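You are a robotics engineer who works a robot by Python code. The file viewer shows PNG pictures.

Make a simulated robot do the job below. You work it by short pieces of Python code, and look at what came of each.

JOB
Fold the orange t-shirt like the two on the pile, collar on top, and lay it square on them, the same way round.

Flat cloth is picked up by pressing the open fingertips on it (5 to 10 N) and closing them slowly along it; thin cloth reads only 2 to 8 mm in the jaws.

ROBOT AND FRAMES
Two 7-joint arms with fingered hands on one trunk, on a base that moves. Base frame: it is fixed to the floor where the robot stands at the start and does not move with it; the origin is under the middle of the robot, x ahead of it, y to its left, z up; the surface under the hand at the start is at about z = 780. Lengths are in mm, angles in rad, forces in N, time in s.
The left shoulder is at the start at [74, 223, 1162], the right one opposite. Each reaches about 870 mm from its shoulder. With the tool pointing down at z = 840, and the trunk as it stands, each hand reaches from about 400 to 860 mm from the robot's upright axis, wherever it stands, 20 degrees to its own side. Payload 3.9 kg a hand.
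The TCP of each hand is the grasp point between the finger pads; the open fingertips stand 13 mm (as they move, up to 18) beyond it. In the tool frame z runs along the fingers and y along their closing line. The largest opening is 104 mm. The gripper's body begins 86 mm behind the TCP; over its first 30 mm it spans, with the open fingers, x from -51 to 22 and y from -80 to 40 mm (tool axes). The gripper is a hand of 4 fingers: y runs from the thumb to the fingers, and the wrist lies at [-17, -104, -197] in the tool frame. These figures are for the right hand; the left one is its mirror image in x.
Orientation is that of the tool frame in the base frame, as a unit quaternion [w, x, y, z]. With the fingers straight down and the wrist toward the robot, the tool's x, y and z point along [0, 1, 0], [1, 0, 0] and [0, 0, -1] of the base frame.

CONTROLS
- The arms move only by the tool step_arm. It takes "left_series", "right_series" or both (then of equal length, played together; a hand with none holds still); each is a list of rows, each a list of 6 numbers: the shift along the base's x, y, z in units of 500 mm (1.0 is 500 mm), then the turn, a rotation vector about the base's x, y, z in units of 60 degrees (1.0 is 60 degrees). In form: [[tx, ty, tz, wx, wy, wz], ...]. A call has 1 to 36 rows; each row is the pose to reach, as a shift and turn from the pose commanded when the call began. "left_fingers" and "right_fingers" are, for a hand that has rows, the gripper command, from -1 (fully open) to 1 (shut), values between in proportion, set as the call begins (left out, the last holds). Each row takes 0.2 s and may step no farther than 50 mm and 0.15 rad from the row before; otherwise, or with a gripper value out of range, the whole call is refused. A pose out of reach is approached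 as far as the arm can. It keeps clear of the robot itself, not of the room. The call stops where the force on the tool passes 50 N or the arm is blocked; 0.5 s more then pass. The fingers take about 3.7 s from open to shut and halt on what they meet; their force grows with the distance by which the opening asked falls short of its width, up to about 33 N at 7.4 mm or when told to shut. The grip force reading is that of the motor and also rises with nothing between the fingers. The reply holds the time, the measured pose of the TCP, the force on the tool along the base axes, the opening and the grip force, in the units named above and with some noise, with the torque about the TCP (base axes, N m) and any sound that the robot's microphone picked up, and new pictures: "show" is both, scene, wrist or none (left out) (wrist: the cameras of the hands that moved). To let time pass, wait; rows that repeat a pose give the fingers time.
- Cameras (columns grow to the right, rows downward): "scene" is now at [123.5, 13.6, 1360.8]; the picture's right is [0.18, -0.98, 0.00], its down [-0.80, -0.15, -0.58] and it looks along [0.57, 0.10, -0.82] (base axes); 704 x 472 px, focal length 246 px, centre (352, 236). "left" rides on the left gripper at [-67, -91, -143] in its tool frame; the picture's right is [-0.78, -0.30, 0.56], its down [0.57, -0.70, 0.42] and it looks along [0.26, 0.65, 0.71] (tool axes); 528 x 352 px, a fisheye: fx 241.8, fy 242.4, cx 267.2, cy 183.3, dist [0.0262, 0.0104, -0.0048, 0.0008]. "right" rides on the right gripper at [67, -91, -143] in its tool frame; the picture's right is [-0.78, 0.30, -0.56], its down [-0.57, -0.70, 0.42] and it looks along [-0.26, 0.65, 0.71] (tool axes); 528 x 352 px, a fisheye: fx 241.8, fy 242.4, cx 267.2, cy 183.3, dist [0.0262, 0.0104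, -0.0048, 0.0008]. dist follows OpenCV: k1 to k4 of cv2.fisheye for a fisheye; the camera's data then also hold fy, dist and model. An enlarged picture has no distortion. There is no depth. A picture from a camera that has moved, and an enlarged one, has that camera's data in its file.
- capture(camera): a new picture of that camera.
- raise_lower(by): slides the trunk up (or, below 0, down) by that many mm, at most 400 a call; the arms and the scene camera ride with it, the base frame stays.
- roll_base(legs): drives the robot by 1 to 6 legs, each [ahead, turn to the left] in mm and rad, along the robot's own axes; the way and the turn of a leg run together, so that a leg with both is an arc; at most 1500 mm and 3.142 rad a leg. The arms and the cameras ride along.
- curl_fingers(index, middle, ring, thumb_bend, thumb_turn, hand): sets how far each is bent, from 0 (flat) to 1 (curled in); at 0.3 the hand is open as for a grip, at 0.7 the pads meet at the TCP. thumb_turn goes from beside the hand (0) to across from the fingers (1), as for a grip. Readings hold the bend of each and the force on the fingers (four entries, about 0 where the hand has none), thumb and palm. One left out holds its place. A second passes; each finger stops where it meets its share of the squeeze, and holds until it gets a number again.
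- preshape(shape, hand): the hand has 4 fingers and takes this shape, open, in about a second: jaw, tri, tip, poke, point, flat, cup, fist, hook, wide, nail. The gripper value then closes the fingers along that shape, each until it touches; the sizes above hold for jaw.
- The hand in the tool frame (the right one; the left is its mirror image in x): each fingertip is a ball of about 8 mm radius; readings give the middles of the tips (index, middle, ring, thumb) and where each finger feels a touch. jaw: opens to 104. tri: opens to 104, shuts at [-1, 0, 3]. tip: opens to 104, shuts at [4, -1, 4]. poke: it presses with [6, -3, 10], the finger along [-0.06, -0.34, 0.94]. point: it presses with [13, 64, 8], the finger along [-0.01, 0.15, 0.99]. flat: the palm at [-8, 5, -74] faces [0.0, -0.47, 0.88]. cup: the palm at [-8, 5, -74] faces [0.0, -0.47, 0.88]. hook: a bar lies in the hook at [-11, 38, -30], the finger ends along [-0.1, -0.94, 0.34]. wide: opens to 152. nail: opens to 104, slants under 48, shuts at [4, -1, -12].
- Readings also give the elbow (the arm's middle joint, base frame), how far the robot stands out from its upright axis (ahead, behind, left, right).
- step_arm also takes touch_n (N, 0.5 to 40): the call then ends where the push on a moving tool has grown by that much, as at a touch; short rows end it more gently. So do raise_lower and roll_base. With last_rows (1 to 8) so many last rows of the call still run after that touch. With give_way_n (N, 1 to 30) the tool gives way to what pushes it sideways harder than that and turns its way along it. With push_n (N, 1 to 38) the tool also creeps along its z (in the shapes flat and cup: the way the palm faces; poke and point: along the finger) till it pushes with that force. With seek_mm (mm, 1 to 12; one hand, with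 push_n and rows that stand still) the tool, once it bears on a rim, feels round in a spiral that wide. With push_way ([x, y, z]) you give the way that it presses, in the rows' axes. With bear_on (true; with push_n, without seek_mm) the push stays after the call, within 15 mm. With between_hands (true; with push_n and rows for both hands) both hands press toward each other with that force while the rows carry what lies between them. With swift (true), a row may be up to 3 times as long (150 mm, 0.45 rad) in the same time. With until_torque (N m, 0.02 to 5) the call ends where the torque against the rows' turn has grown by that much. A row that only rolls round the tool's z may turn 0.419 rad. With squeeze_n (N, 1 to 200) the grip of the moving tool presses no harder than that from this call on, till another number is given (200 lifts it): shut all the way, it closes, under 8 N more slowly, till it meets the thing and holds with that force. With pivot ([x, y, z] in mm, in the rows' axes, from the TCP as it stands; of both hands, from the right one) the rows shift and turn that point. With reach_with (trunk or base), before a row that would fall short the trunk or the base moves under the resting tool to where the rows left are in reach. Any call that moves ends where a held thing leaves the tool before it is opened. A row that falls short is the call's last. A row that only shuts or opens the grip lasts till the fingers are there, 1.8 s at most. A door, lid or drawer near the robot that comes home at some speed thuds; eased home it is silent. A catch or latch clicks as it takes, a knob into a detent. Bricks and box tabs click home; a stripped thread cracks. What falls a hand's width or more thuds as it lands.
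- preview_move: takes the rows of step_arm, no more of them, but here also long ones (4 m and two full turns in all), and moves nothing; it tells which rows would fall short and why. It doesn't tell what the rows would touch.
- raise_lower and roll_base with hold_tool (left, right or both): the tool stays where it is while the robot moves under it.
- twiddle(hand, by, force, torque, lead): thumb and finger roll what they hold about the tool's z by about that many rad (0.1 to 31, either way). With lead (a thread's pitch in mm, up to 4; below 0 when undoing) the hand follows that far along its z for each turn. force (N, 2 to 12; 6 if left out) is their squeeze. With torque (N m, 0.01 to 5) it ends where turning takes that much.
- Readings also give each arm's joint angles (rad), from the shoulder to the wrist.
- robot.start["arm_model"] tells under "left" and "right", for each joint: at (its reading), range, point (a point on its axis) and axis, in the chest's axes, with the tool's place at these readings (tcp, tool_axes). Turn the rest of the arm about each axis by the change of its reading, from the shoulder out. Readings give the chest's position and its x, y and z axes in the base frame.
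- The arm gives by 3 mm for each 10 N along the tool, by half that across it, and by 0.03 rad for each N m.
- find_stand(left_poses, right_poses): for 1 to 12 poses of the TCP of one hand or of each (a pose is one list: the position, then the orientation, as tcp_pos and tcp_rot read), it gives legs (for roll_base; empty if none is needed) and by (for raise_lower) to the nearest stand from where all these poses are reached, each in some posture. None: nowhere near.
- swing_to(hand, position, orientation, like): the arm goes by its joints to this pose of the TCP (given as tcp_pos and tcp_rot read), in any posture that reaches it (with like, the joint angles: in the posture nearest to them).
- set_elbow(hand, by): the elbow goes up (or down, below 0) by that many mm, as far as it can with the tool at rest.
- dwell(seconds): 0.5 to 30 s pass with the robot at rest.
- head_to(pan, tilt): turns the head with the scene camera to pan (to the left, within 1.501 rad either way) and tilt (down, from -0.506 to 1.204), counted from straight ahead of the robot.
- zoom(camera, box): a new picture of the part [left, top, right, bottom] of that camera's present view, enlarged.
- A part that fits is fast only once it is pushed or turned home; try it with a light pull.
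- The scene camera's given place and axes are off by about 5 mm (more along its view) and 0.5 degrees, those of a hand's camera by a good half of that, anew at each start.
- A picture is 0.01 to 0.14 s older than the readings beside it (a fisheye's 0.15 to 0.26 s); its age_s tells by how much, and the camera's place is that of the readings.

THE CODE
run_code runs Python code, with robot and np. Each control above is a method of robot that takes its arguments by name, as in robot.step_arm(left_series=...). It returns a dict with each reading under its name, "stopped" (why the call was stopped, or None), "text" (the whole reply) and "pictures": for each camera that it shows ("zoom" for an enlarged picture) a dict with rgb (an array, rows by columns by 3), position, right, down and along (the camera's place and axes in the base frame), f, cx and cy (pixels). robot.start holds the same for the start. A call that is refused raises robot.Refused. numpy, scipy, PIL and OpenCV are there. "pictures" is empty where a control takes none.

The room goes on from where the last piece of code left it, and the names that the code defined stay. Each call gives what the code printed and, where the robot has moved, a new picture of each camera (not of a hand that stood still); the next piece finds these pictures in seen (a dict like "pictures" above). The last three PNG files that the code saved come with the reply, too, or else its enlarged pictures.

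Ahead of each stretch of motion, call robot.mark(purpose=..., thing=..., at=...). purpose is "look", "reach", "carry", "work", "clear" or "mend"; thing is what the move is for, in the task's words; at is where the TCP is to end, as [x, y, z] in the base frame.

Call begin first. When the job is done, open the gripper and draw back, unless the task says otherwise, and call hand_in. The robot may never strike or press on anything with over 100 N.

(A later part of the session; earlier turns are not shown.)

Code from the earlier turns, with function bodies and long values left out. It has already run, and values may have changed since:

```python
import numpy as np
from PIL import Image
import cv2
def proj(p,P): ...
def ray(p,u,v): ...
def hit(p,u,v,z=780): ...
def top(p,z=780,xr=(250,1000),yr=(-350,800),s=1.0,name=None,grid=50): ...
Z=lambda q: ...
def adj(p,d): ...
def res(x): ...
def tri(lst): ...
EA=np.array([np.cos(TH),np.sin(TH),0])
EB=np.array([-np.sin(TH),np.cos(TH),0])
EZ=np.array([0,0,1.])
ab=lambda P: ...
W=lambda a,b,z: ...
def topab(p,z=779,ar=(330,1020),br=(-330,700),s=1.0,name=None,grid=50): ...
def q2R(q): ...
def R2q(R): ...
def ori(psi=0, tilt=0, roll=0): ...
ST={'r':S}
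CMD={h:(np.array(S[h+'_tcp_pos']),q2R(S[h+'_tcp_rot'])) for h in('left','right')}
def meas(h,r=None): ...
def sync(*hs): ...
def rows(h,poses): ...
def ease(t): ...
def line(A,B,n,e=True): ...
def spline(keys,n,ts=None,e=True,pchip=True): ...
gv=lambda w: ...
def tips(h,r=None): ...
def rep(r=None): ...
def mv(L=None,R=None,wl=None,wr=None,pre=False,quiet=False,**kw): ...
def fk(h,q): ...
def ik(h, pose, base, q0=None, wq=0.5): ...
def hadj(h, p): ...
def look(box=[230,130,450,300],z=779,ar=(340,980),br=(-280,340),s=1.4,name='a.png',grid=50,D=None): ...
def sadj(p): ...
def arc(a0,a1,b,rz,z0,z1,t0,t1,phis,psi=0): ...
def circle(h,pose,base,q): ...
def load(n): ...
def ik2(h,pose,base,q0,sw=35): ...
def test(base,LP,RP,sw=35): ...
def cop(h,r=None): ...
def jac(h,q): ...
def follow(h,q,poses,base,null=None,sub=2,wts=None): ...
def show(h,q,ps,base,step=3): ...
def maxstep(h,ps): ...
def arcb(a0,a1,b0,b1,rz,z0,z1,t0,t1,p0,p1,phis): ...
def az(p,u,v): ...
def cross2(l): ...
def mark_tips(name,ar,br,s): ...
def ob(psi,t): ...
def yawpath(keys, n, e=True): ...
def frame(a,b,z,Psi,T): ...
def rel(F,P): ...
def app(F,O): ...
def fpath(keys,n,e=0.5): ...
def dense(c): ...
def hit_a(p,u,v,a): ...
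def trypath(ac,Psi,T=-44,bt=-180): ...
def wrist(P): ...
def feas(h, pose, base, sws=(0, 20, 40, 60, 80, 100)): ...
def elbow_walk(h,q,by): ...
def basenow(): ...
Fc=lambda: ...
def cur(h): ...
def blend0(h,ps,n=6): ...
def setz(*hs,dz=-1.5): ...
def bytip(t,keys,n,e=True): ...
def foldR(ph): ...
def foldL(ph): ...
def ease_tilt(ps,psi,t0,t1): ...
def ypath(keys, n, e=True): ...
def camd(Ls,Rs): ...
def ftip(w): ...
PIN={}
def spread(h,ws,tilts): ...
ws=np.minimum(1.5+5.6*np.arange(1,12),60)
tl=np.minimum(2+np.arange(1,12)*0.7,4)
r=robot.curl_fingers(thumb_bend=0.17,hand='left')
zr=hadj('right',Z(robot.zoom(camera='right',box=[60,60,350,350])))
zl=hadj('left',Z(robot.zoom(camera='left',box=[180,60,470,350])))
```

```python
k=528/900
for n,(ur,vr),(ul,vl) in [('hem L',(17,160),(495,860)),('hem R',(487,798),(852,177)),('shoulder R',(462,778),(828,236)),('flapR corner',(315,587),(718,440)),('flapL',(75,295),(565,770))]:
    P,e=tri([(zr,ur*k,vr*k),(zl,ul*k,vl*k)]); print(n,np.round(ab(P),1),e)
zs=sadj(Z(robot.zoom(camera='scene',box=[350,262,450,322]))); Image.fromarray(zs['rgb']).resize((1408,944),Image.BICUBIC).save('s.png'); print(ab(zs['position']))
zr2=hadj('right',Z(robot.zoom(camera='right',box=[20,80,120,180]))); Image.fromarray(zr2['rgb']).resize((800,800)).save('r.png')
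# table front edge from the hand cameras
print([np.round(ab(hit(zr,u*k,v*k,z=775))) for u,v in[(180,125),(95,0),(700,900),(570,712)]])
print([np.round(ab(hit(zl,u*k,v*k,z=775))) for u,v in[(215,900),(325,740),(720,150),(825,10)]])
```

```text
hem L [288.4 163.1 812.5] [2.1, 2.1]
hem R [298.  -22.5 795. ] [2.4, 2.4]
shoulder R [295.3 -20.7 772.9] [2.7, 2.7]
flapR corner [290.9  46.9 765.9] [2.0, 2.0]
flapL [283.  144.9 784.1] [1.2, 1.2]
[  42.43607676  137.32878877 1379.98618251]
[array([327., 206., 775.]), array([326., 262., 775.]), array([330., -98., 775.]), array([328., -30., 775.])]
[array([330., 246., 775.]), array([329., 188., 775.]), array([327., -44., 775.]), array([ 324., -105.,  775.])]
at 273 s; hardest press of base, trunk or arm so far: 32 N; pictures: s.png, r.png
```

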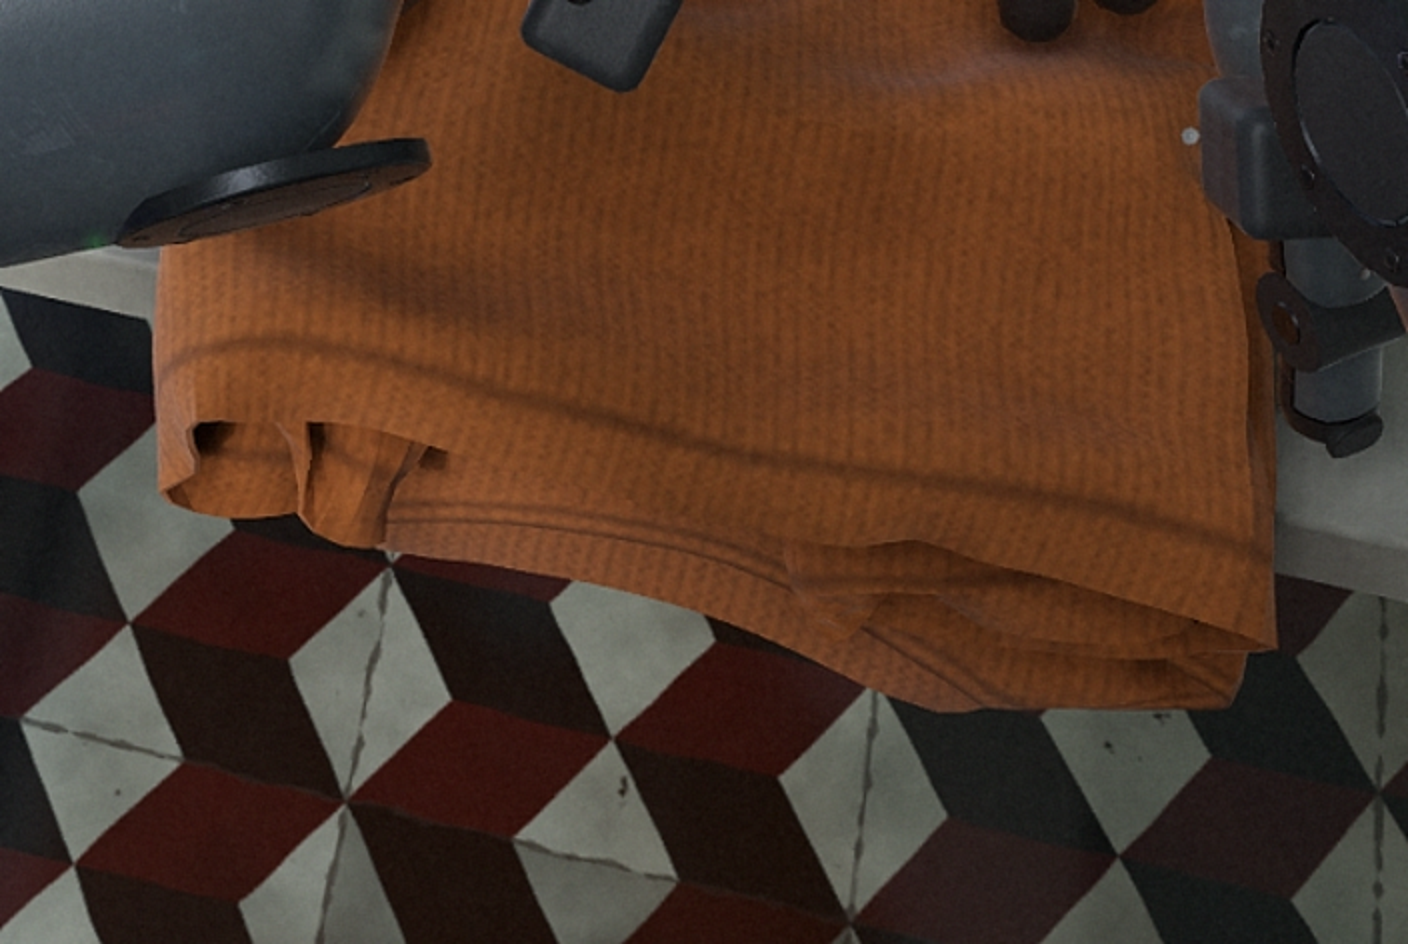

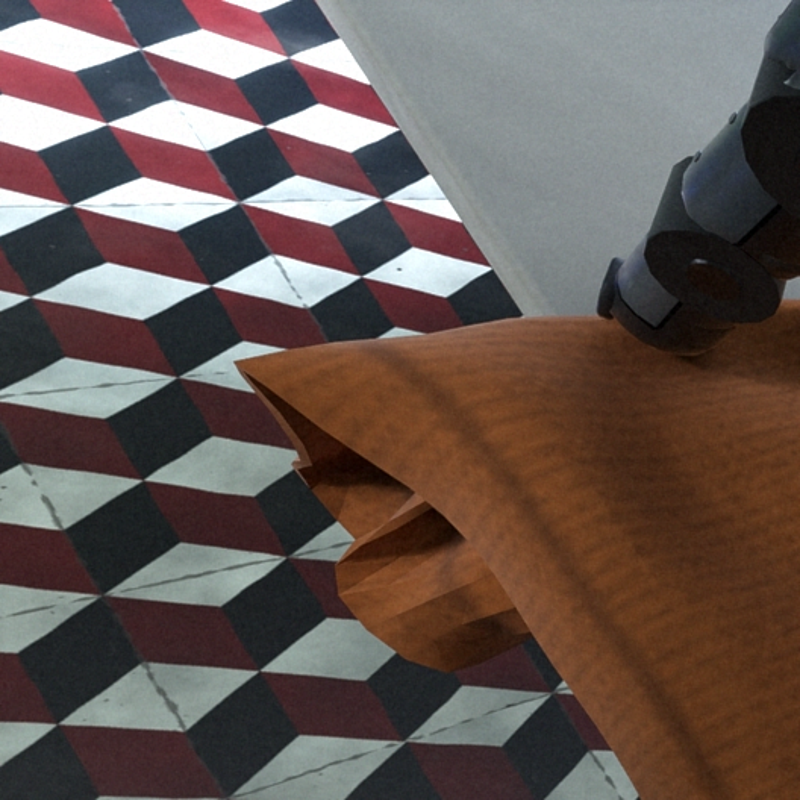

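```python
robot.mark(purpose='reach',thing='orange t-shirt',at=W(383,135,803).round().tolist())
Ls=line(CMD['left'],(CMD['left'][0]-15*EA,CMD['left'][1]),4); Rs=line(CMD['right'],(CMD['right'][0]-17*EA-0.7*EZ,CMD['right'][1]),4)
r=mv(Ls,Rs)
zr=hadj('right',Z(robot.zoom(camera='right',box=[10,60,300,350]))); Image.fromarray(zr['rgb']).resize((900,900)).save('r.png')
zl=hadj('left',Z(robot.zoom(camera='left',box=[230,60,520,350]))); Image.fromarray(zl['rgb']).resize((900,900)).save('l.png')
ps_=look(box=[350,200,480,330],z=790,ar=(230,560),br=(-80,230),s=3,grid=20); mark_tips('a.png',(230,560),(-80,230),3)
sc=sadj(robot.capture(camera='scene')['pictures']['scene'])
print('plank',[np.round(ab(hit(sc,u,v,z=0))) for u,v in[(135,250),(122,248),(55,322)]])
print('leg',[np.round(ab(hit(sc,u,v,z=0))) for u,v in[(333,331),(268,251),(306,277)]])
```

```text
t 274.1 stopped None base [-99.5, 99.8, 0.239] chest z 1181.9
left ab [383.4 135.9 804.4] err [ 0.5 -0.8  2.3] 0.3 F [1.0, -1.0, 4.0] w 77.5 gf 0.1 ff [0.0, 0.0, 0.0, 0.0, 0.0, 0.0]
   tips [[399.4, 117.9, 800.2], [409.3, 135.1, 798.0], [412.7, 155.5, 800.0], [324.0, 171.0, 811.6]] q [0.436, 0.562, -1.009, 2.037, 0.323, -1.248, 0.754] elb [108. 479. 958.]
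right ab [383.2  10.8 800.9] err [1.3 0.5 2.5] 0.4 F [0.8, 0.9, 2.9] w 79.0 gf 0.0 ff [0.0, 0.1, 0.1, 0.0, 0.1, 0.0]
   tips [[399.8, 29.0, 796.2], [411.1, 12.2, 795.7], [413.5, -9.3, 798.1], [323.1, -25.3, 809.6]] q [-0.122, 0.293, -0.398, 2.19, 0.22, -1.37, 0.133] elb [   1. -172.  901.]
plank [array([ 536., 1727.,    0.]), array([ 528., 1821.,    0.]), array([  36., 1812.,    0.])]
leg [array([356., 317.,   0.]), array([739., 874.,   0.]), array([622., 568.,   0.])]
at 275 s; hardest press of base, trunk or arm so far: 32 N; pictures: scene, right, left, r.png, l.png, a.png
```

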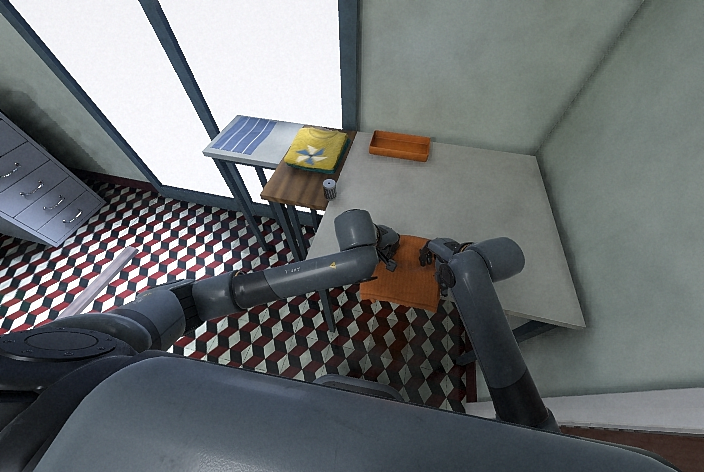

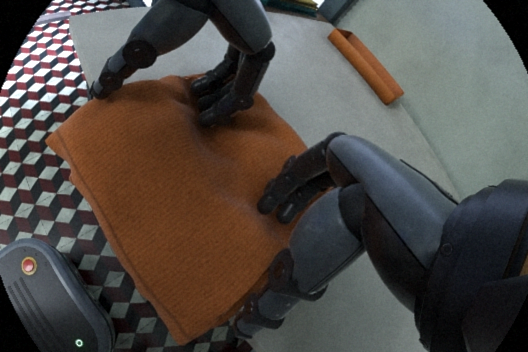

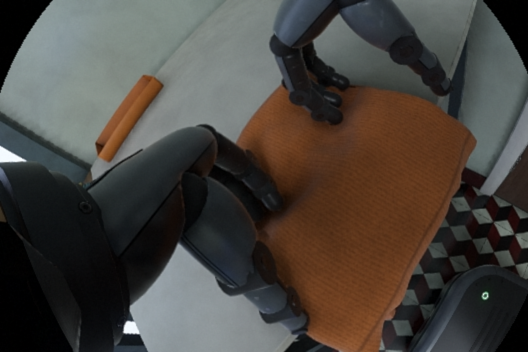

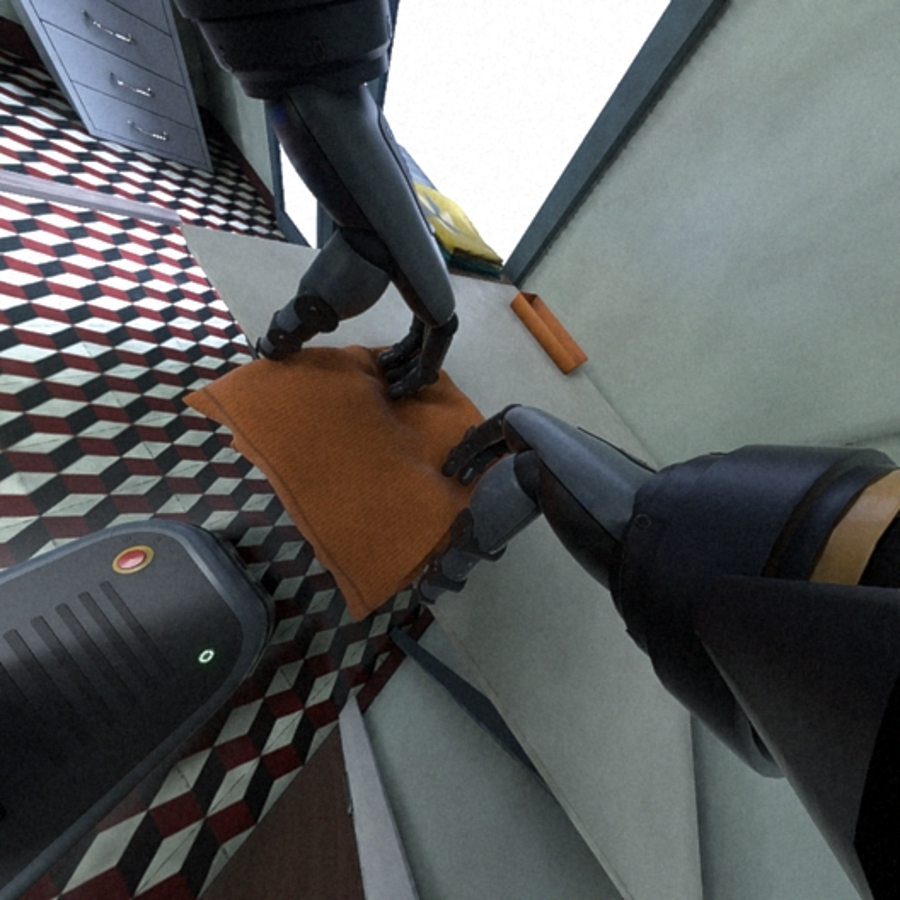

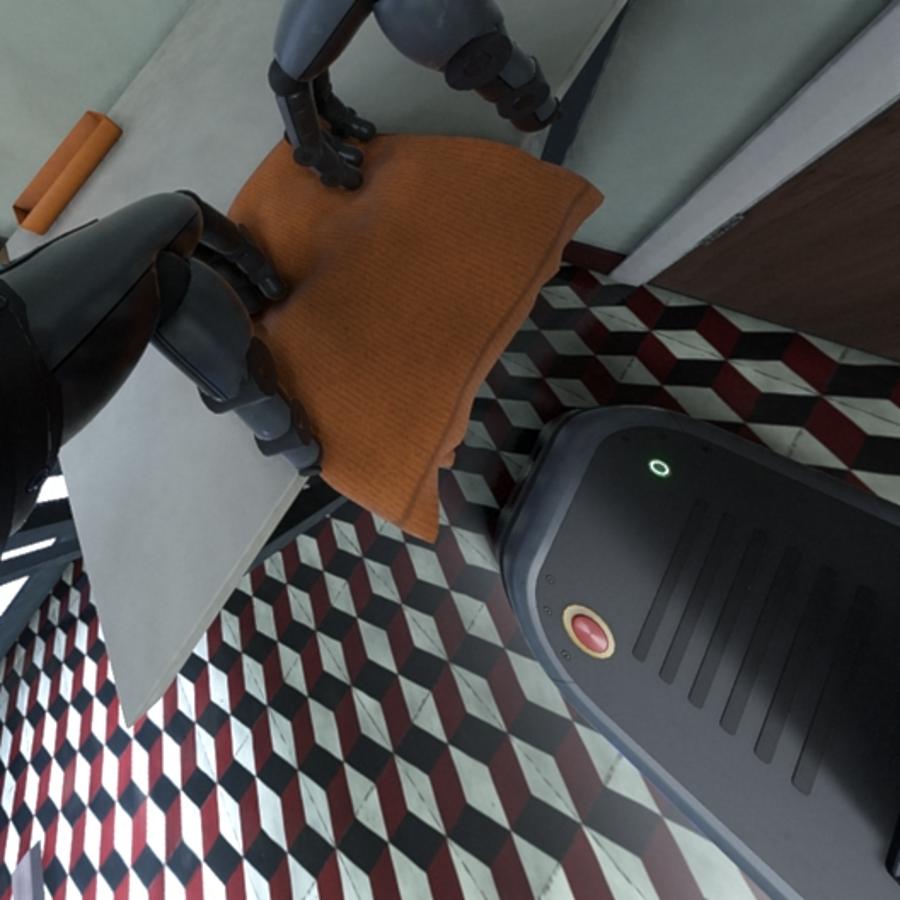

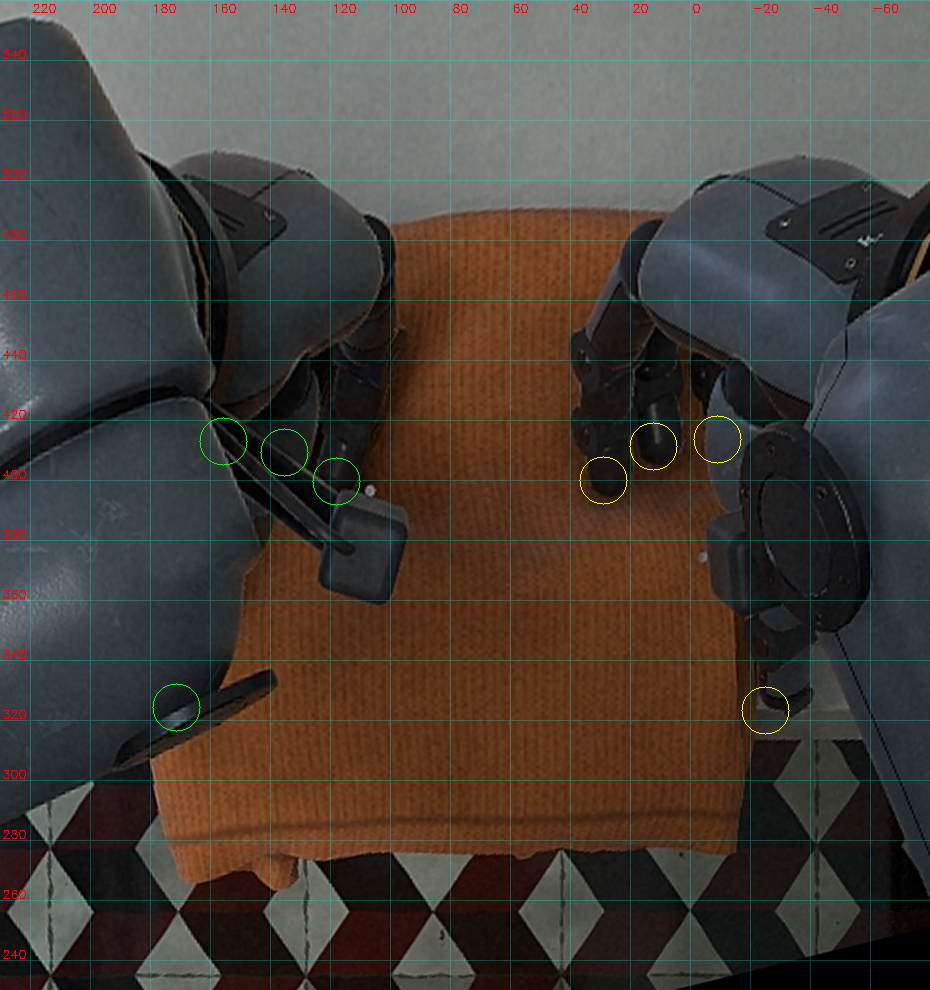

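```python
robot.mark(purpose='reach',thing='orange t-shirt',at=W(311,146,788).round().tolist())
r=robot.roll_base(legs=[[-103,0]],hold_tool='both'); ST['r']=r; rep(r); print(basenow())
F0=frame(0,0,0,0,0)
OL=rel(F0,(W(0,73,0),ori(-5,0,12))); OR=rel(F0,(W(0,-73,0),ori(5,0,-12)))
def gl(a,z,T,b=73): return app(frame(a,b,z,0,T),OL)
def gr(a,z,T,b=73): return app(frame(a,b,z,0,T),OR)
sync()
keysL=[CMD['left'],(W(372,142,838),ori(-22,-6,5)),gl(305,850,-36),gl(272,812,-58),gl(272,772,-66)]
Ls=spline(keysL,18); print(maxstep('left',Ls))
q1=show('left',ST['r']['left_joint angles'],Ls,basenow(),4)
for p,R in Ls[::2]+[Ls[-1]]: print('thumb',np.round(ab(p+R.apply([0,-53,1]))),'fing',np.round(ab(p+R.apply([0,53,4]))),'cam',np.round(ab(p+R.apply([-67,-91,-143]))))
mv(Ls,None,pre=True)
ps_=look(box=[350,190,460,290],z=790,ar=(230,560),br=(-80,230),s=3,grid=20); mark_tips('a.png',(230,560),(-80,230),3)
```

```text
t 277.4 stopped None base [-199.0, 83.1, 0.242] chest z 1181.9
left ab [384.7 136.5 804.3] err [ 1.9 -0.2  2.2] 0.2 F [-0.4, -1.2, 4.0] w 76.8 gf 0.1 ff [0.1, 0.0, 0.0, 0.1, 0.0, 0.0]
   tips [[398.9, 119.2, 799.3], [410.1, 136.9, 798.3], [412.8, 157.3, 800.7], [325.3, 171.4, 811.6]] q [0.634, 0.466, -0.932, 1.696, 0.513, -1.143, 0.606] elb [ 61. 441. 980.]
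right ab [383.5  11.5 800.6] err [1.6 1.2 2.2] 0.4 F [0.1, 0.2, 3.1] w 78.2 gf 0.1 ff [0.0, 0.0, 0.0, 0.1, 0.1, 0.0]
   tips [[398.8, 29.4, 795.3], [410.3, 12.6, 795.3], [413.8, -8.6, 797.7], [323.4, -24.7, 809.3]] q [0.188, 0.267, -0.332, 1.854, 0.33, -1.34, 0.11] elb [  -5. -163.  911.]
(np.float64(-182.29297598803527), np.float64(110.73283571473094), np.float64(4.324982416419069), np.float64(1181.9))
(np.float64(14.0), 0.111)
  l 0 [383. 138. 811.] [ 0.61  0.48 -0.92  1.73  0.49 -1.14  0.62] elb [ 56. 445. 979.] wr [ 308.  205. 1011.] 0.0
  l 4 [365. 143. 841.] [ 0.43  0.54 -0.89  1.94  0.21 -1.04  0.78] elb [  7. 467. 957.] wr [ 248.  223. 1014.] 0.0
  l 8 [315. 146. 850.] [ 0.01  0.45 -0.88  2.02 -0.61 -0.77  1.13] elb [-117.  446.  912.] wr [134. 215. 961.] 0.0
  l 12 [275. 146. 825.] [-0.19  0.48 -0.81  1.8  -1.81 -0.56  2.12] elb [-175.  449.  917.] wr [ 64. 212. 858.] 0.0
  l 16 [272. 146. 780.] [-0.04  0.5  -0.94  1.51 -2.1  -0.87  2.49] elb [-134.  456.  916.] wr [ 59. 212. 771.] 0.0
  l 17 [272. 146. 772.] [-0.03  0.49 -0.95  1.46 -2.13 -0.91  2.52] elb [-129.  453.  915.] wr [ 59. 212. 758.] 0.0
  min elbow b 423 max err 0.0 min j2 0.39 min j6 -1.14
thumb [335. 160. 813.] fing [431. 115. 805.] cam [281. 121. 962.]
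thumb [329. 162. 828.] fing [426. 119. 829.] cam [266. 129. 975.]
thumb [316. 161. 831.] fing [414. 125. 846.] cam [238. 132. 972.]
thumb [294. 156. 828.] fing [391. 132. 861.] cam [198. 128. 957.]
thumb [270. 151. 822.] fing [362. 139. 873.] cam [155. 120. 933.]
thumb [255. 150. 809.] fing [335. 141. 878.] cam [120. 118. 896.]
thumb [244. 150. 782.] fing [310. 141. 865.] cam [ 96. 118. 841.]
thumb [247. 150. 756.] fing [301. 141. 846.] cam [ 92. 118. 796.]
thumb [250. 150. 732.] fing [298. 141. 826.] cam [ 93. 118. 761.]
thumb [251. 150. 723.] fing [297. 141. 819.] cam [ 93. 118. 749.]
every row is in reach
left fingertips at the last pose, as now bent (base frame): [[256.0, 179.0, 789.0], [259.0, 199.0, 791.0], [255.0, 219.0, 787.0], [214.0, 196.0, 710.0]]
at 277 s; hardest press of base, trunk or arm so far: 32 N; pictures: scene, a.png
```

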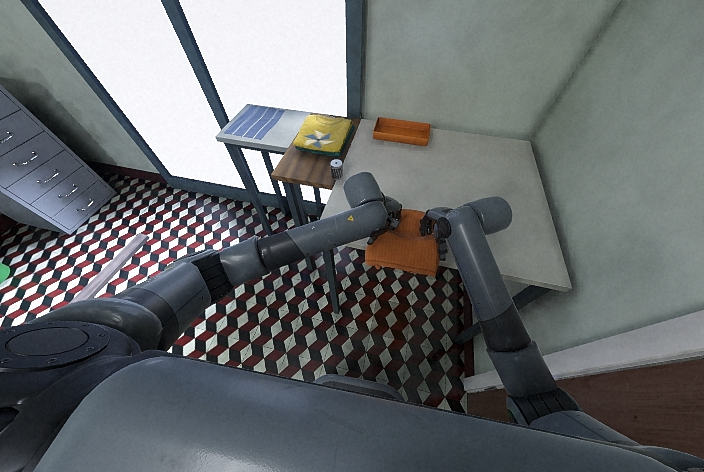

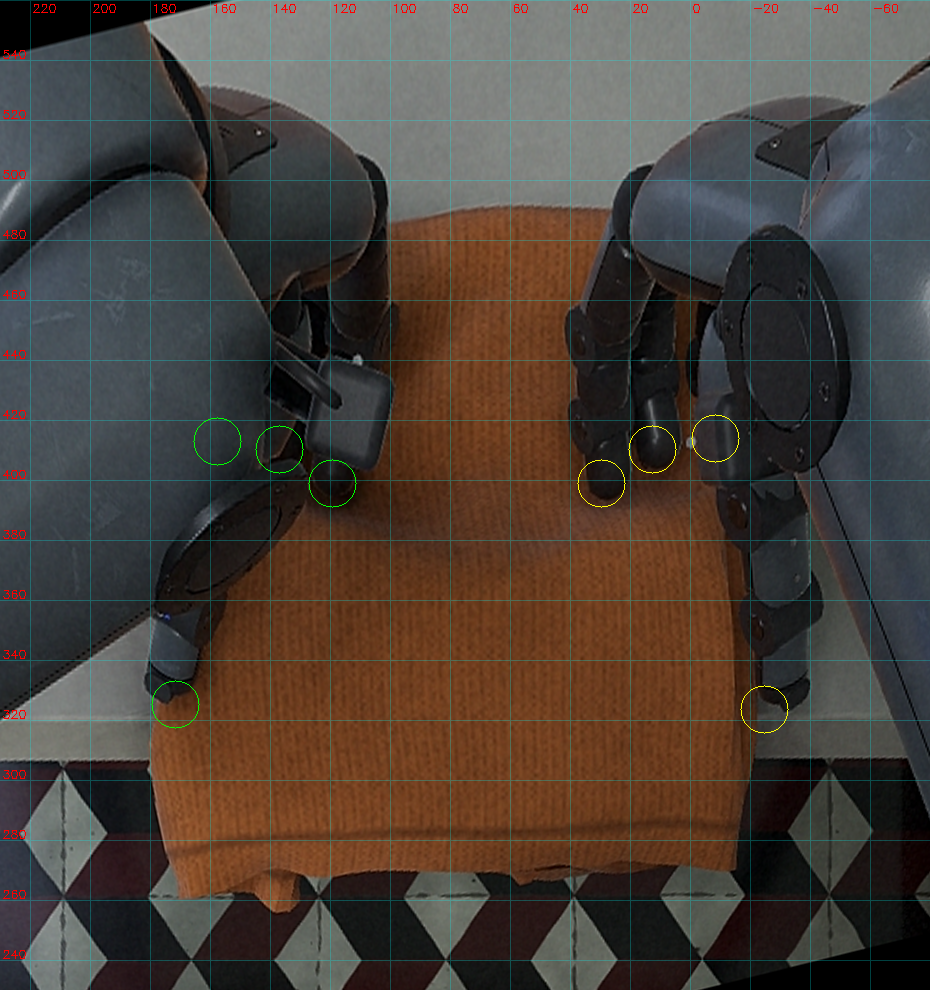

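```python
keysL=[CMD['left'],(W(376,141,840),ori(-22,-5,5)),gl(305,855,-34),gl(270,815,-56),gl(270,772,-63)]
Ls=spline(keysL,20)
r=mv(Ls[:3],None,quiet=True)
r=mv(Ls[3:],None,wl=92)
zl=hadj('left',Z(robot.zoom(camera='left',box=[190,70,430,310]))); Image.fromarray(zl['rgb']).resize((900,900)).save('l.png')
ps_=look(box=[350,190,460,290],z=790,ar=(230,560),br=(-80,230),s=3,grid=20); mark_tips('a.png',(230,560),(-80,230),3)
# side view: the left camera's picture laid on the upright plane a=300
def sideb(p,a=300,br=(-60,220),zr=(690,860),s=3.5,name='s.png'):
    Bs=np.arange(br[1],br[0],-1/s); Zs=np.arange(zr[1],zr[0],-1/s); Zz,Bb=np.meshgrid(Zs,Bs,indexing='ij')
    uv=np.nan_to_num(proj(p,a*EA+Bb[...,None]*EB+Zz[...,None]*EZ),nan=-10).astype(np.float32)
    im=cv2.remap(np.ascontiguousarray(p['rgb']),uv[...,0]-.5,uv[...,1]-.5,cv2.INTER_CUBIC); ov=im.copy()
    for z in range(int(np.ceil(zr[0]/20))*20,zr[1],20): y=int((zr[1]-z)*s); cv2.line(ov,(0,y),(im.shape[1],y),(0,255,255),1); cv2.putText(im,str(z),(2,y-2),0,.4,(255,0,0),1); cv2.putText(ov,str(z),(2,y-2),0,.4,(255,0,0),1)
    for b in range(int(np.ceil(br[0]/20))*20,br[1],20): x=int((br[1]-b)*s); cv2.line(ov,(x,0),(x,im.shape[0]),(0,255,255),1); cv2.putText(im,str(b),(x+2,12),0,.4,(255,0,0),1); cv2.putText(ov,str(b),(x+2,12),0,.4,(255,0,0),1)
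    Image.fromarray(cv2.addWeighted(ov,.25,im,.75,0)).save(name)
sideb(zl); print(ab(zl['position']))
```

```text
t 282.2 stopped None base [-198.9, 83.2, 0.242] chest z 1181.5
left ab [270.7 145.8 772.5] err [ 0.7 -0.2  0.5] 0.2 F [-0.5, 0.2, 0.7] w 91.7 gf 0.0 ff [0.0, 0.0, 0.1, 0.0, 0.0, 0.1]
   tips [[296.3, 128.5, 818.8], [300.9, 151.1, 818.0], [303.3, 174.2, 819.6], [249.0, 150.4, 722.1]] q [-0.023, 0.515, -0.977, 1.508, -2.046, -0.874, 2.463] elb [-128.  460.  918.]
right ab [384.1  11.5 801.4] err [0.6 0.  0.8] 0.2 F [-0.2, -0.3, 2.0] w 78.0 gf 0.1 ff [0.1, 0.1, 0.0, 0.1, 0.0, 0.0]
   tips [[399.4, 29.3, 796.1], [410.9, 12.5, 796.0], [414.3, -8.7, 798.5], [323.9, -24.5, 810.3]] q [0.19, 0.267, -0.332, 1.855, 0.33, -1.344, 0.112] elb [  -4. -163.  911.]
[ 91.39653124 118.36951327 757.50204607]
at 282 s; hardest press of base, trunk or arm so far: 32 N; pictures: scene, left, l.png, a.png, s.png
```

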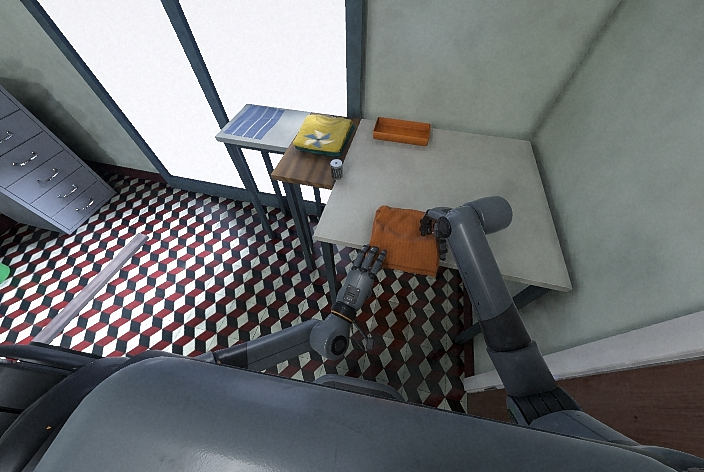

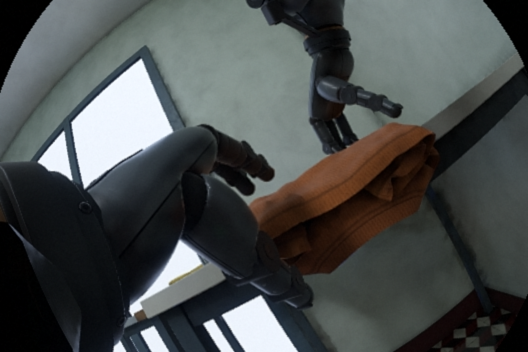

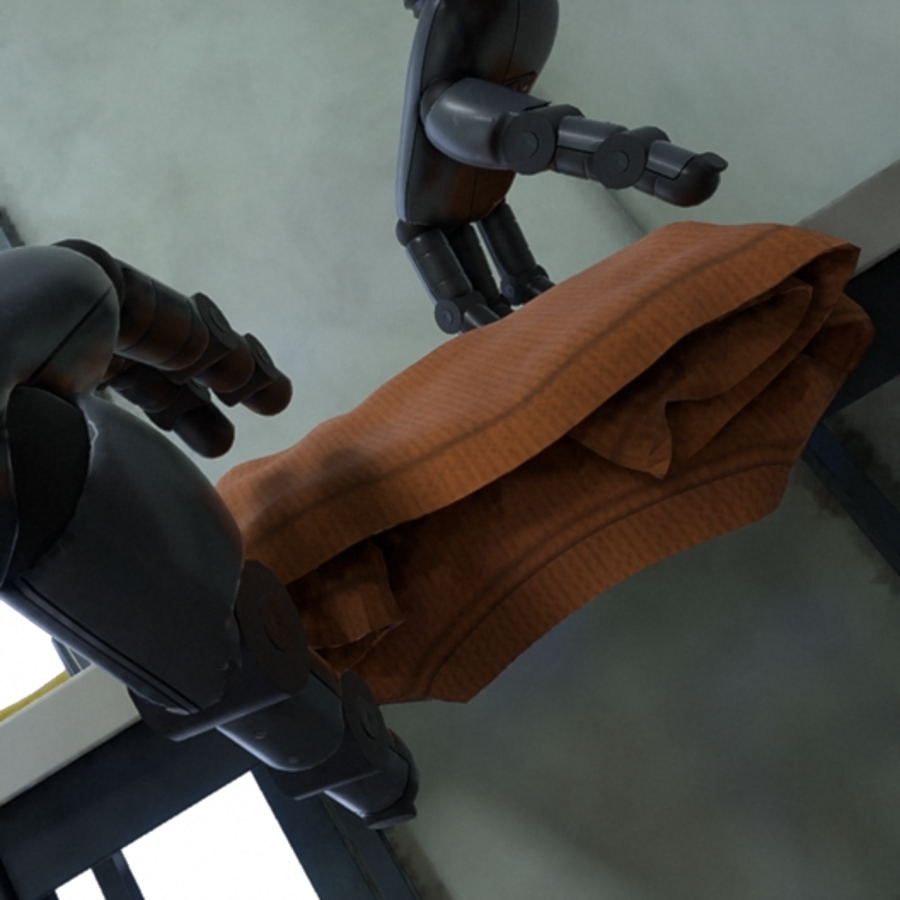

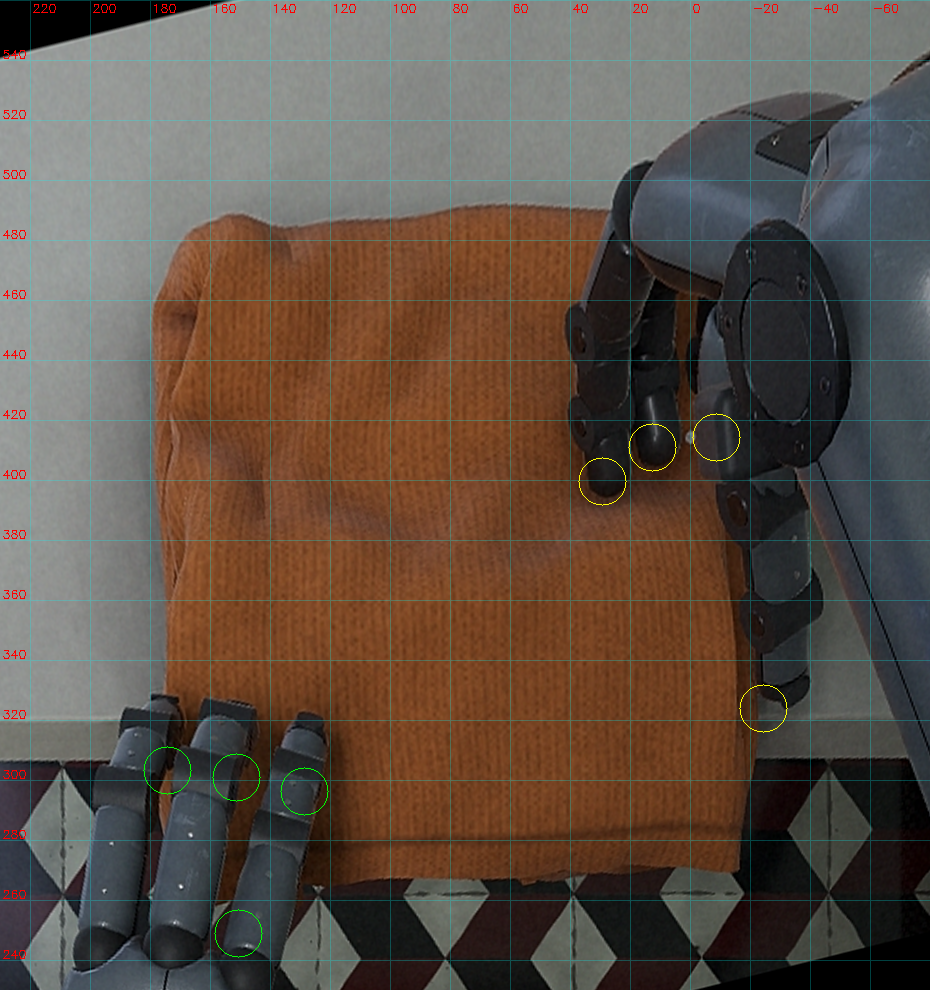

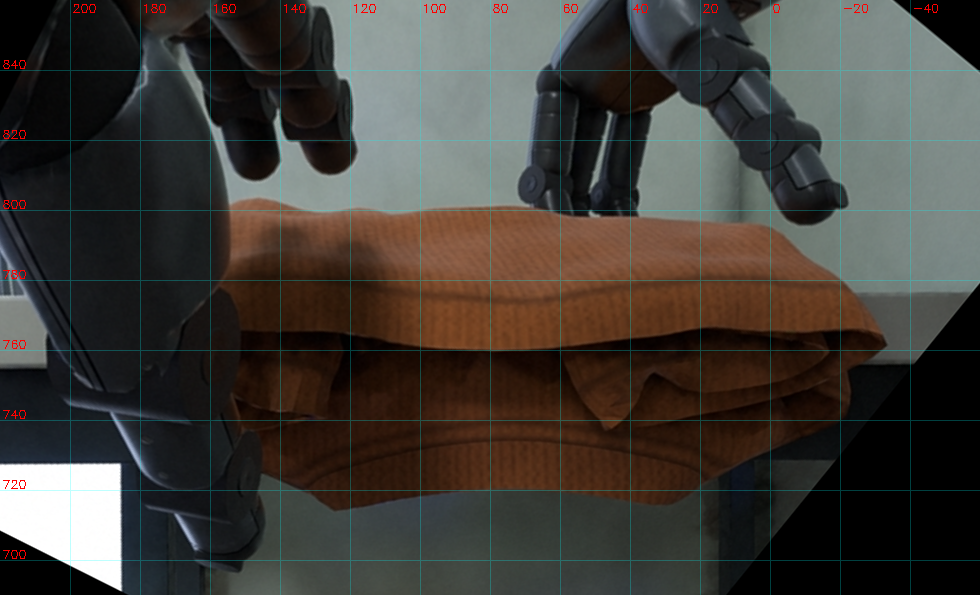

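```python
zl_prev=hadj('left',Z(robot.zoom(camera='left',box=[100,150,340,352]))); Image.fromarray(zl_prev['rgb']).resize((900,900)).save('r.png')
keysL=[CMD['left'],gl(290,765,-68,78),gl(336,765,-70,78)]
Ls=spline(keysL,8); q1=show('left',ST['r']['left_joint angles'],Ls,basenow(),4)
for p,R in Ls: print('thumb',np.round(ab(p+R.apply([0,-60,1]))),'fing',np.round(ab(p+R.apply([0,60,4]))))
r=mv(Ls,None,wl=104,touch_n=6)
zl=hadj('left',Z(robot.zoom(camera='left',box=[190,100,440,350]))); Image.fromarray(zl['rgb']).resize((900,900)).save('l.png')
zr=hadj('right',Z(robot.zoom(camera='right',box=[30,30,200,200]))); Image.fromarray(zr['rgb']).resize((900,900)).save('s.png')
```

```text
l 0 [273. 147. 770.] [-0.01  0.51 -0.98  1.48 -2.06 -0.9   2.49] elb [-124.  459.  917.] wr [ 60. 214. 763.] 0.0
  l 4 [307. 152. 765.] [ 0.09  0.46 -0.98  1.31 -2.13 -0.98  2.6 ] elb [-91. 447. 914.] wr [ 96. 218. 739.] 0.0
  l 7 [336. 151. 765.] [ 0.16  0.42 -0.97  1.23 -2.13 -0.97  2.64] elb [-70. 437. 914.] wr [125. 217. 736.] 0.0
  min elbow b 437 max err 0.0 min j2 0.42 min j6 -0.98
thumb [248. 152. 716.] fing [303. 141. 822.]
thumb [255. 154. 712.] fing [306. 143. 820.]
thumb [264. 156. 710.] fing [313. 144. 819.]
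thumb [275. 157. 709.] fing [321. 145. 819.]
thumb [287. 157. 709.] fing [332. 146. 819.]
thumb [299. 157. 709.] fing [343. 146. 820.]
thumb [309. 156. 708.] fing [353. 145. 820.]
thumb [316. 156. 708.] fing [360. 145. 820.]
t 285.5 stopped None base [-198.9, 83.2, 0.242] chest z 1181.5
left ab [336.7 151.  765.1] err [ 0.7 -0.   0.1] 0.3 F [-0.5, 0.2, 0.9] w 96.5 gf 0.1 ff [0.1, 0.0, 0.0, 0.1, 0.1, 0.0]
   tips [[357.3, 133.3, 819.0], [363.5, 155.3, 819.1], [364.5, 180.0, 820.9], [316.6, 156.1, 707.8]] q [0.168, 0.428, -0.981, 1.232, -2.115, -0.972, 2.635] elb [-68. 439. 915.]
right ab [384.   11.5 801.4] err [0.5 0.  0.8] 0.2 F [-0.2, -0.3, 1.9] w 78.0 gf 0.1 ff [0.1, 0.1, 0.1, 0.0, 0.0, 0.1]
   tips [[399.3, 29.3, 796.1], [410.8, 12.5, 796.0], [414.2, -8.7, 798.5], [323.8, -24.5, 810.3]] q [0.19, 0.267, -0.332, 1.855, 0.33, -1.344, 0.112] elb [  -4. -163.  911.]
at 286 s; hardest press of base, trunk or arm so far: 32 N; pictures: scene, left, r.png, l.png, s.png
```

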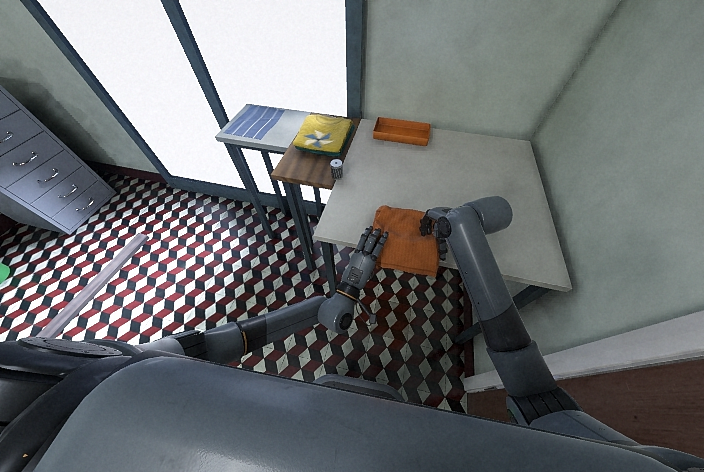

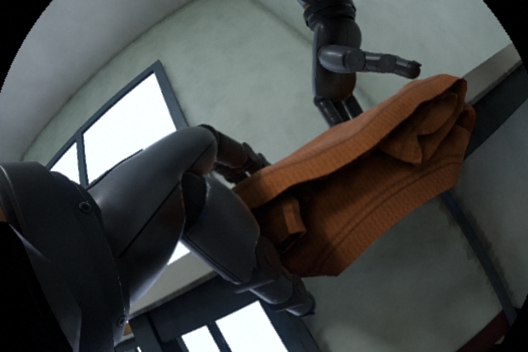

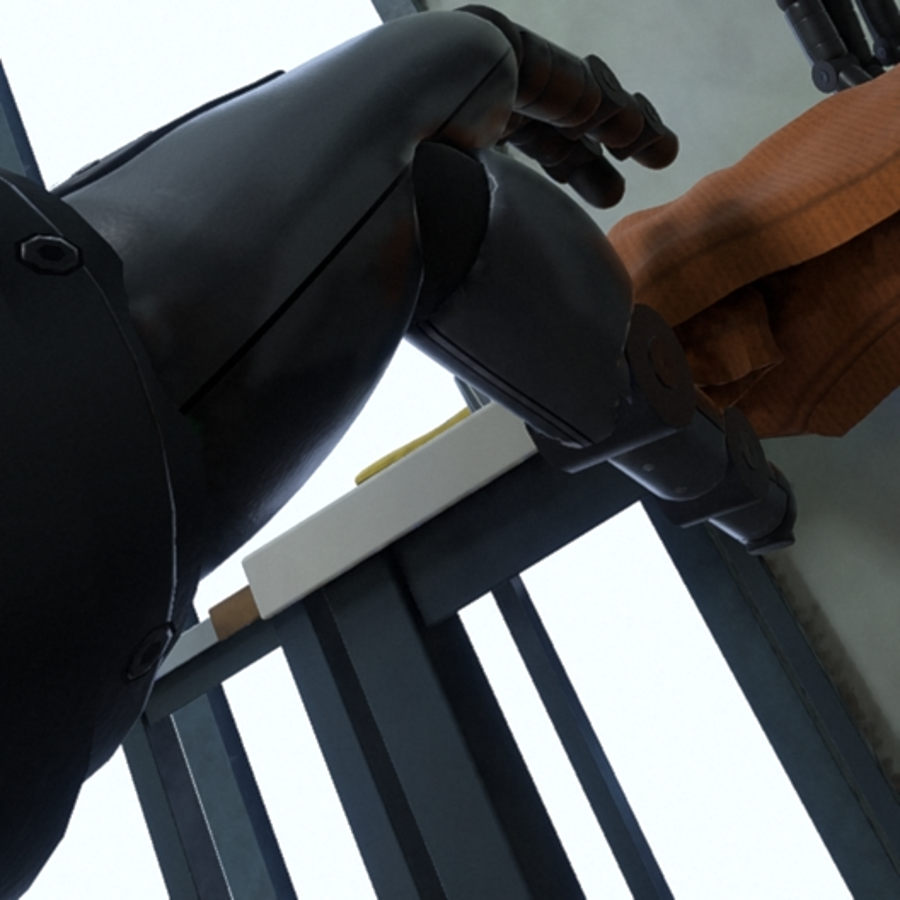

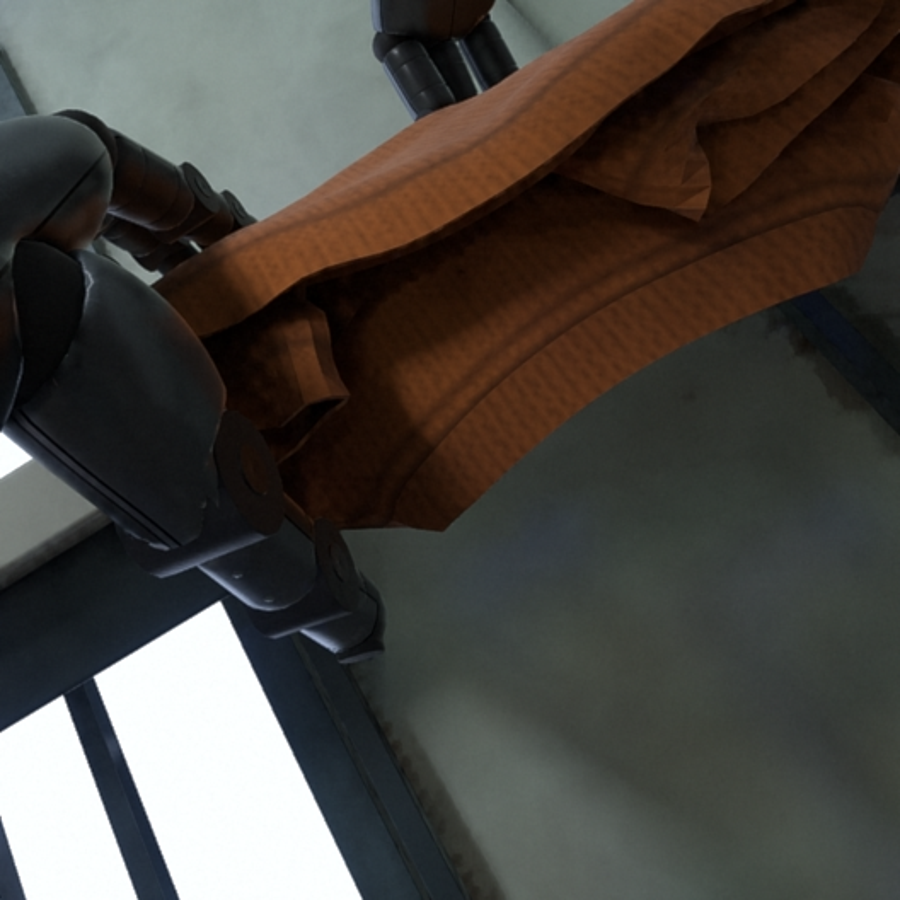

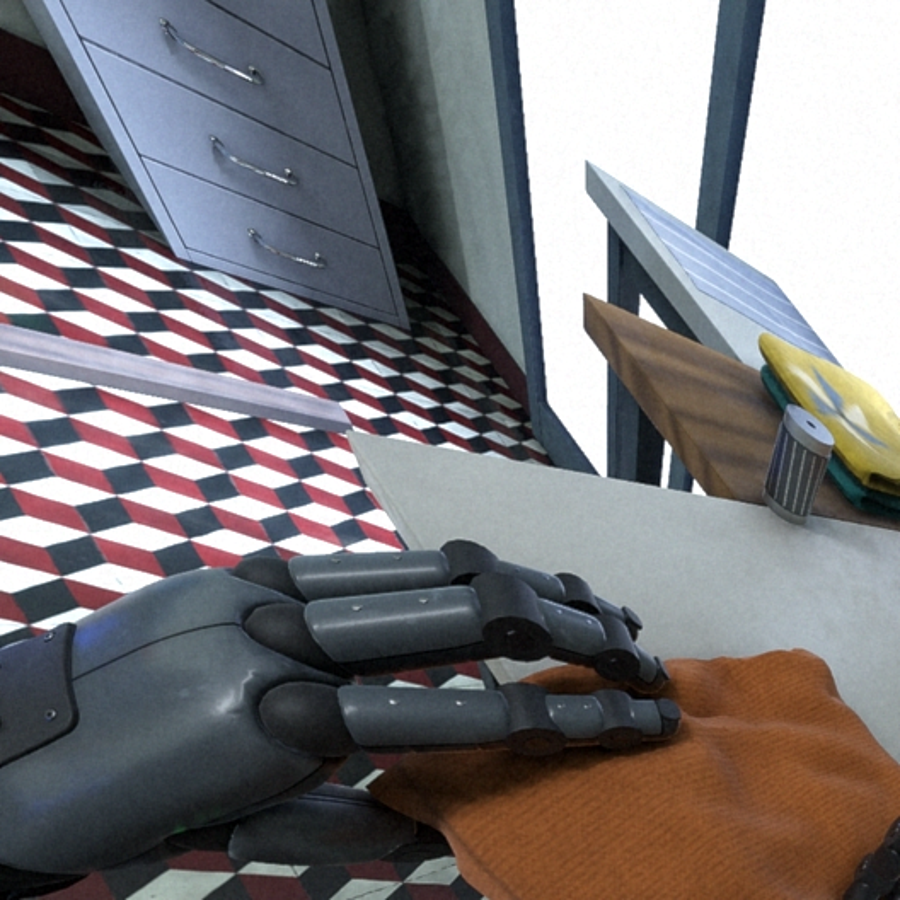

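```python
k=528/900
for n,(u0,v0),(u1,v1) in [('collar peak L',(842,436),(444,530)),('seam',(812,430),(385,526)),('flapL',(780,362),(347,398))]:
    P,e=tri([(zl_prev,u0*k,v0*k),(zl,u1*k,v1*k)]); print(n,np.round(ab(P),1),e)
print(ab(zl_prev['position']),ab(zl['position']))
P,e=tri([(zl_prev,640*k,502*k),(zl,222*k,601*k)]); print('apron/window',np.round(ab(P)),e)
sideb(zl,a=305,br=(20,220),zr=(680,830),s=5)
```

```text
collar peak L [304.4 124.2 713.4] [0.0, 0.0]
seam [294.4 131.9 720.6] [1.6, 1.6]
flapL [274.6 126.6 742.6] [0.3, 0.3]
[ 91.39653124 118.36951327 757.50204607] [160.03612116 123.4877148  729.78160529]
apron/window [363. 199. 719.] [6.6, 6.6]
at 286 s; hardest press of base, trunk or arm so far: 32 N; pictures: s.png
```

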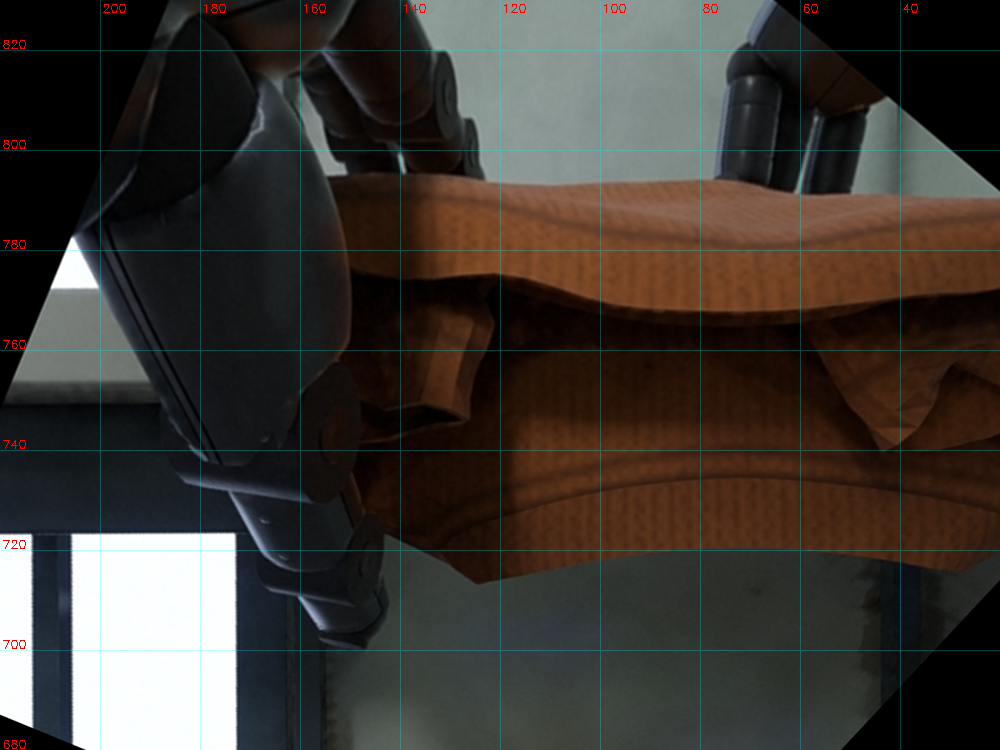

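```python
robot.mark(purpose='reach',thing='orange t-shirt',at=W(311,151,790).round().tolist())
def scoop(g,b,n=19):
    out=[]
    for i in range(1,n+1):
        t=min(i/17,1); out.append(g(np.interp(t,[0,.3,1],[336,334,311]),765+25*t,-70,b))
    return out
Ls=scoop(gl,78)
r=mv(Ls,None,wl=0)
zl=hadj('left',Z(robot.zoom(camera='left',box=[190,100,440,350]))); Image.fromarray(zl['rgb']).resize((900,900)).save('l.png')
zr=hadj('right',Z(robot.zoom(camera='right',box=[20,50,190,220]))); Image.fromarray(zr['rgb']).resize((900,900)).save('r.png')
ps_=look(box=[350,190,460,290],z=790,ar=(230,560),br=(-80,230),s=3,grid=20); mark_tips('a.png',(230,560),(-80,230),3)
```

```text
t 290.5 stopped None base [-198.9, 83.2, 0.242] chest z 1181.8
left ab [311.4 149.9 792.6] err [ 0.4 -1.1  2.6] 0.5 F [1.0, -0.1, 6.3] w 0.0 gf 18.1 ff [0.0, 0.0, 0.0, 0.0, 0.1, 0.0]
   tips [[318.1, 141.3, 799.0], [322.1, 157.5, 800.4], [317.6, 178.3, 792.7], [310.6, 150.1, 780.9]] q [0.086, 0.482, -0.958, 1.398, -2.115, -0.942, 2.557] elb [-94. 454. 917.]
right ab [383.8  11.5 801.4] err [0.3 0.  0.8] 0.1 F [-0.1, 0.0, 1.9] w 78.0 gf 0.1 ff [0.0, 0.1, 0.0, 0.0, 0.1, 0.1]
   tips [[399.1, 29.4, 796.1], [410.6, 12.6, 796.0], [414.1, -8.6, 798.5], [323.7, -24.6, 810.3]] q [0.19, 0.267, -0.332, 1.855, 0.33, -1.344, 0.112] elb [  -4. -163.  911.]
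at 290 s; hardest press of base, trunk or arm so far: 32 N; pictures: scene, left, l.png, r.png, a.png
```

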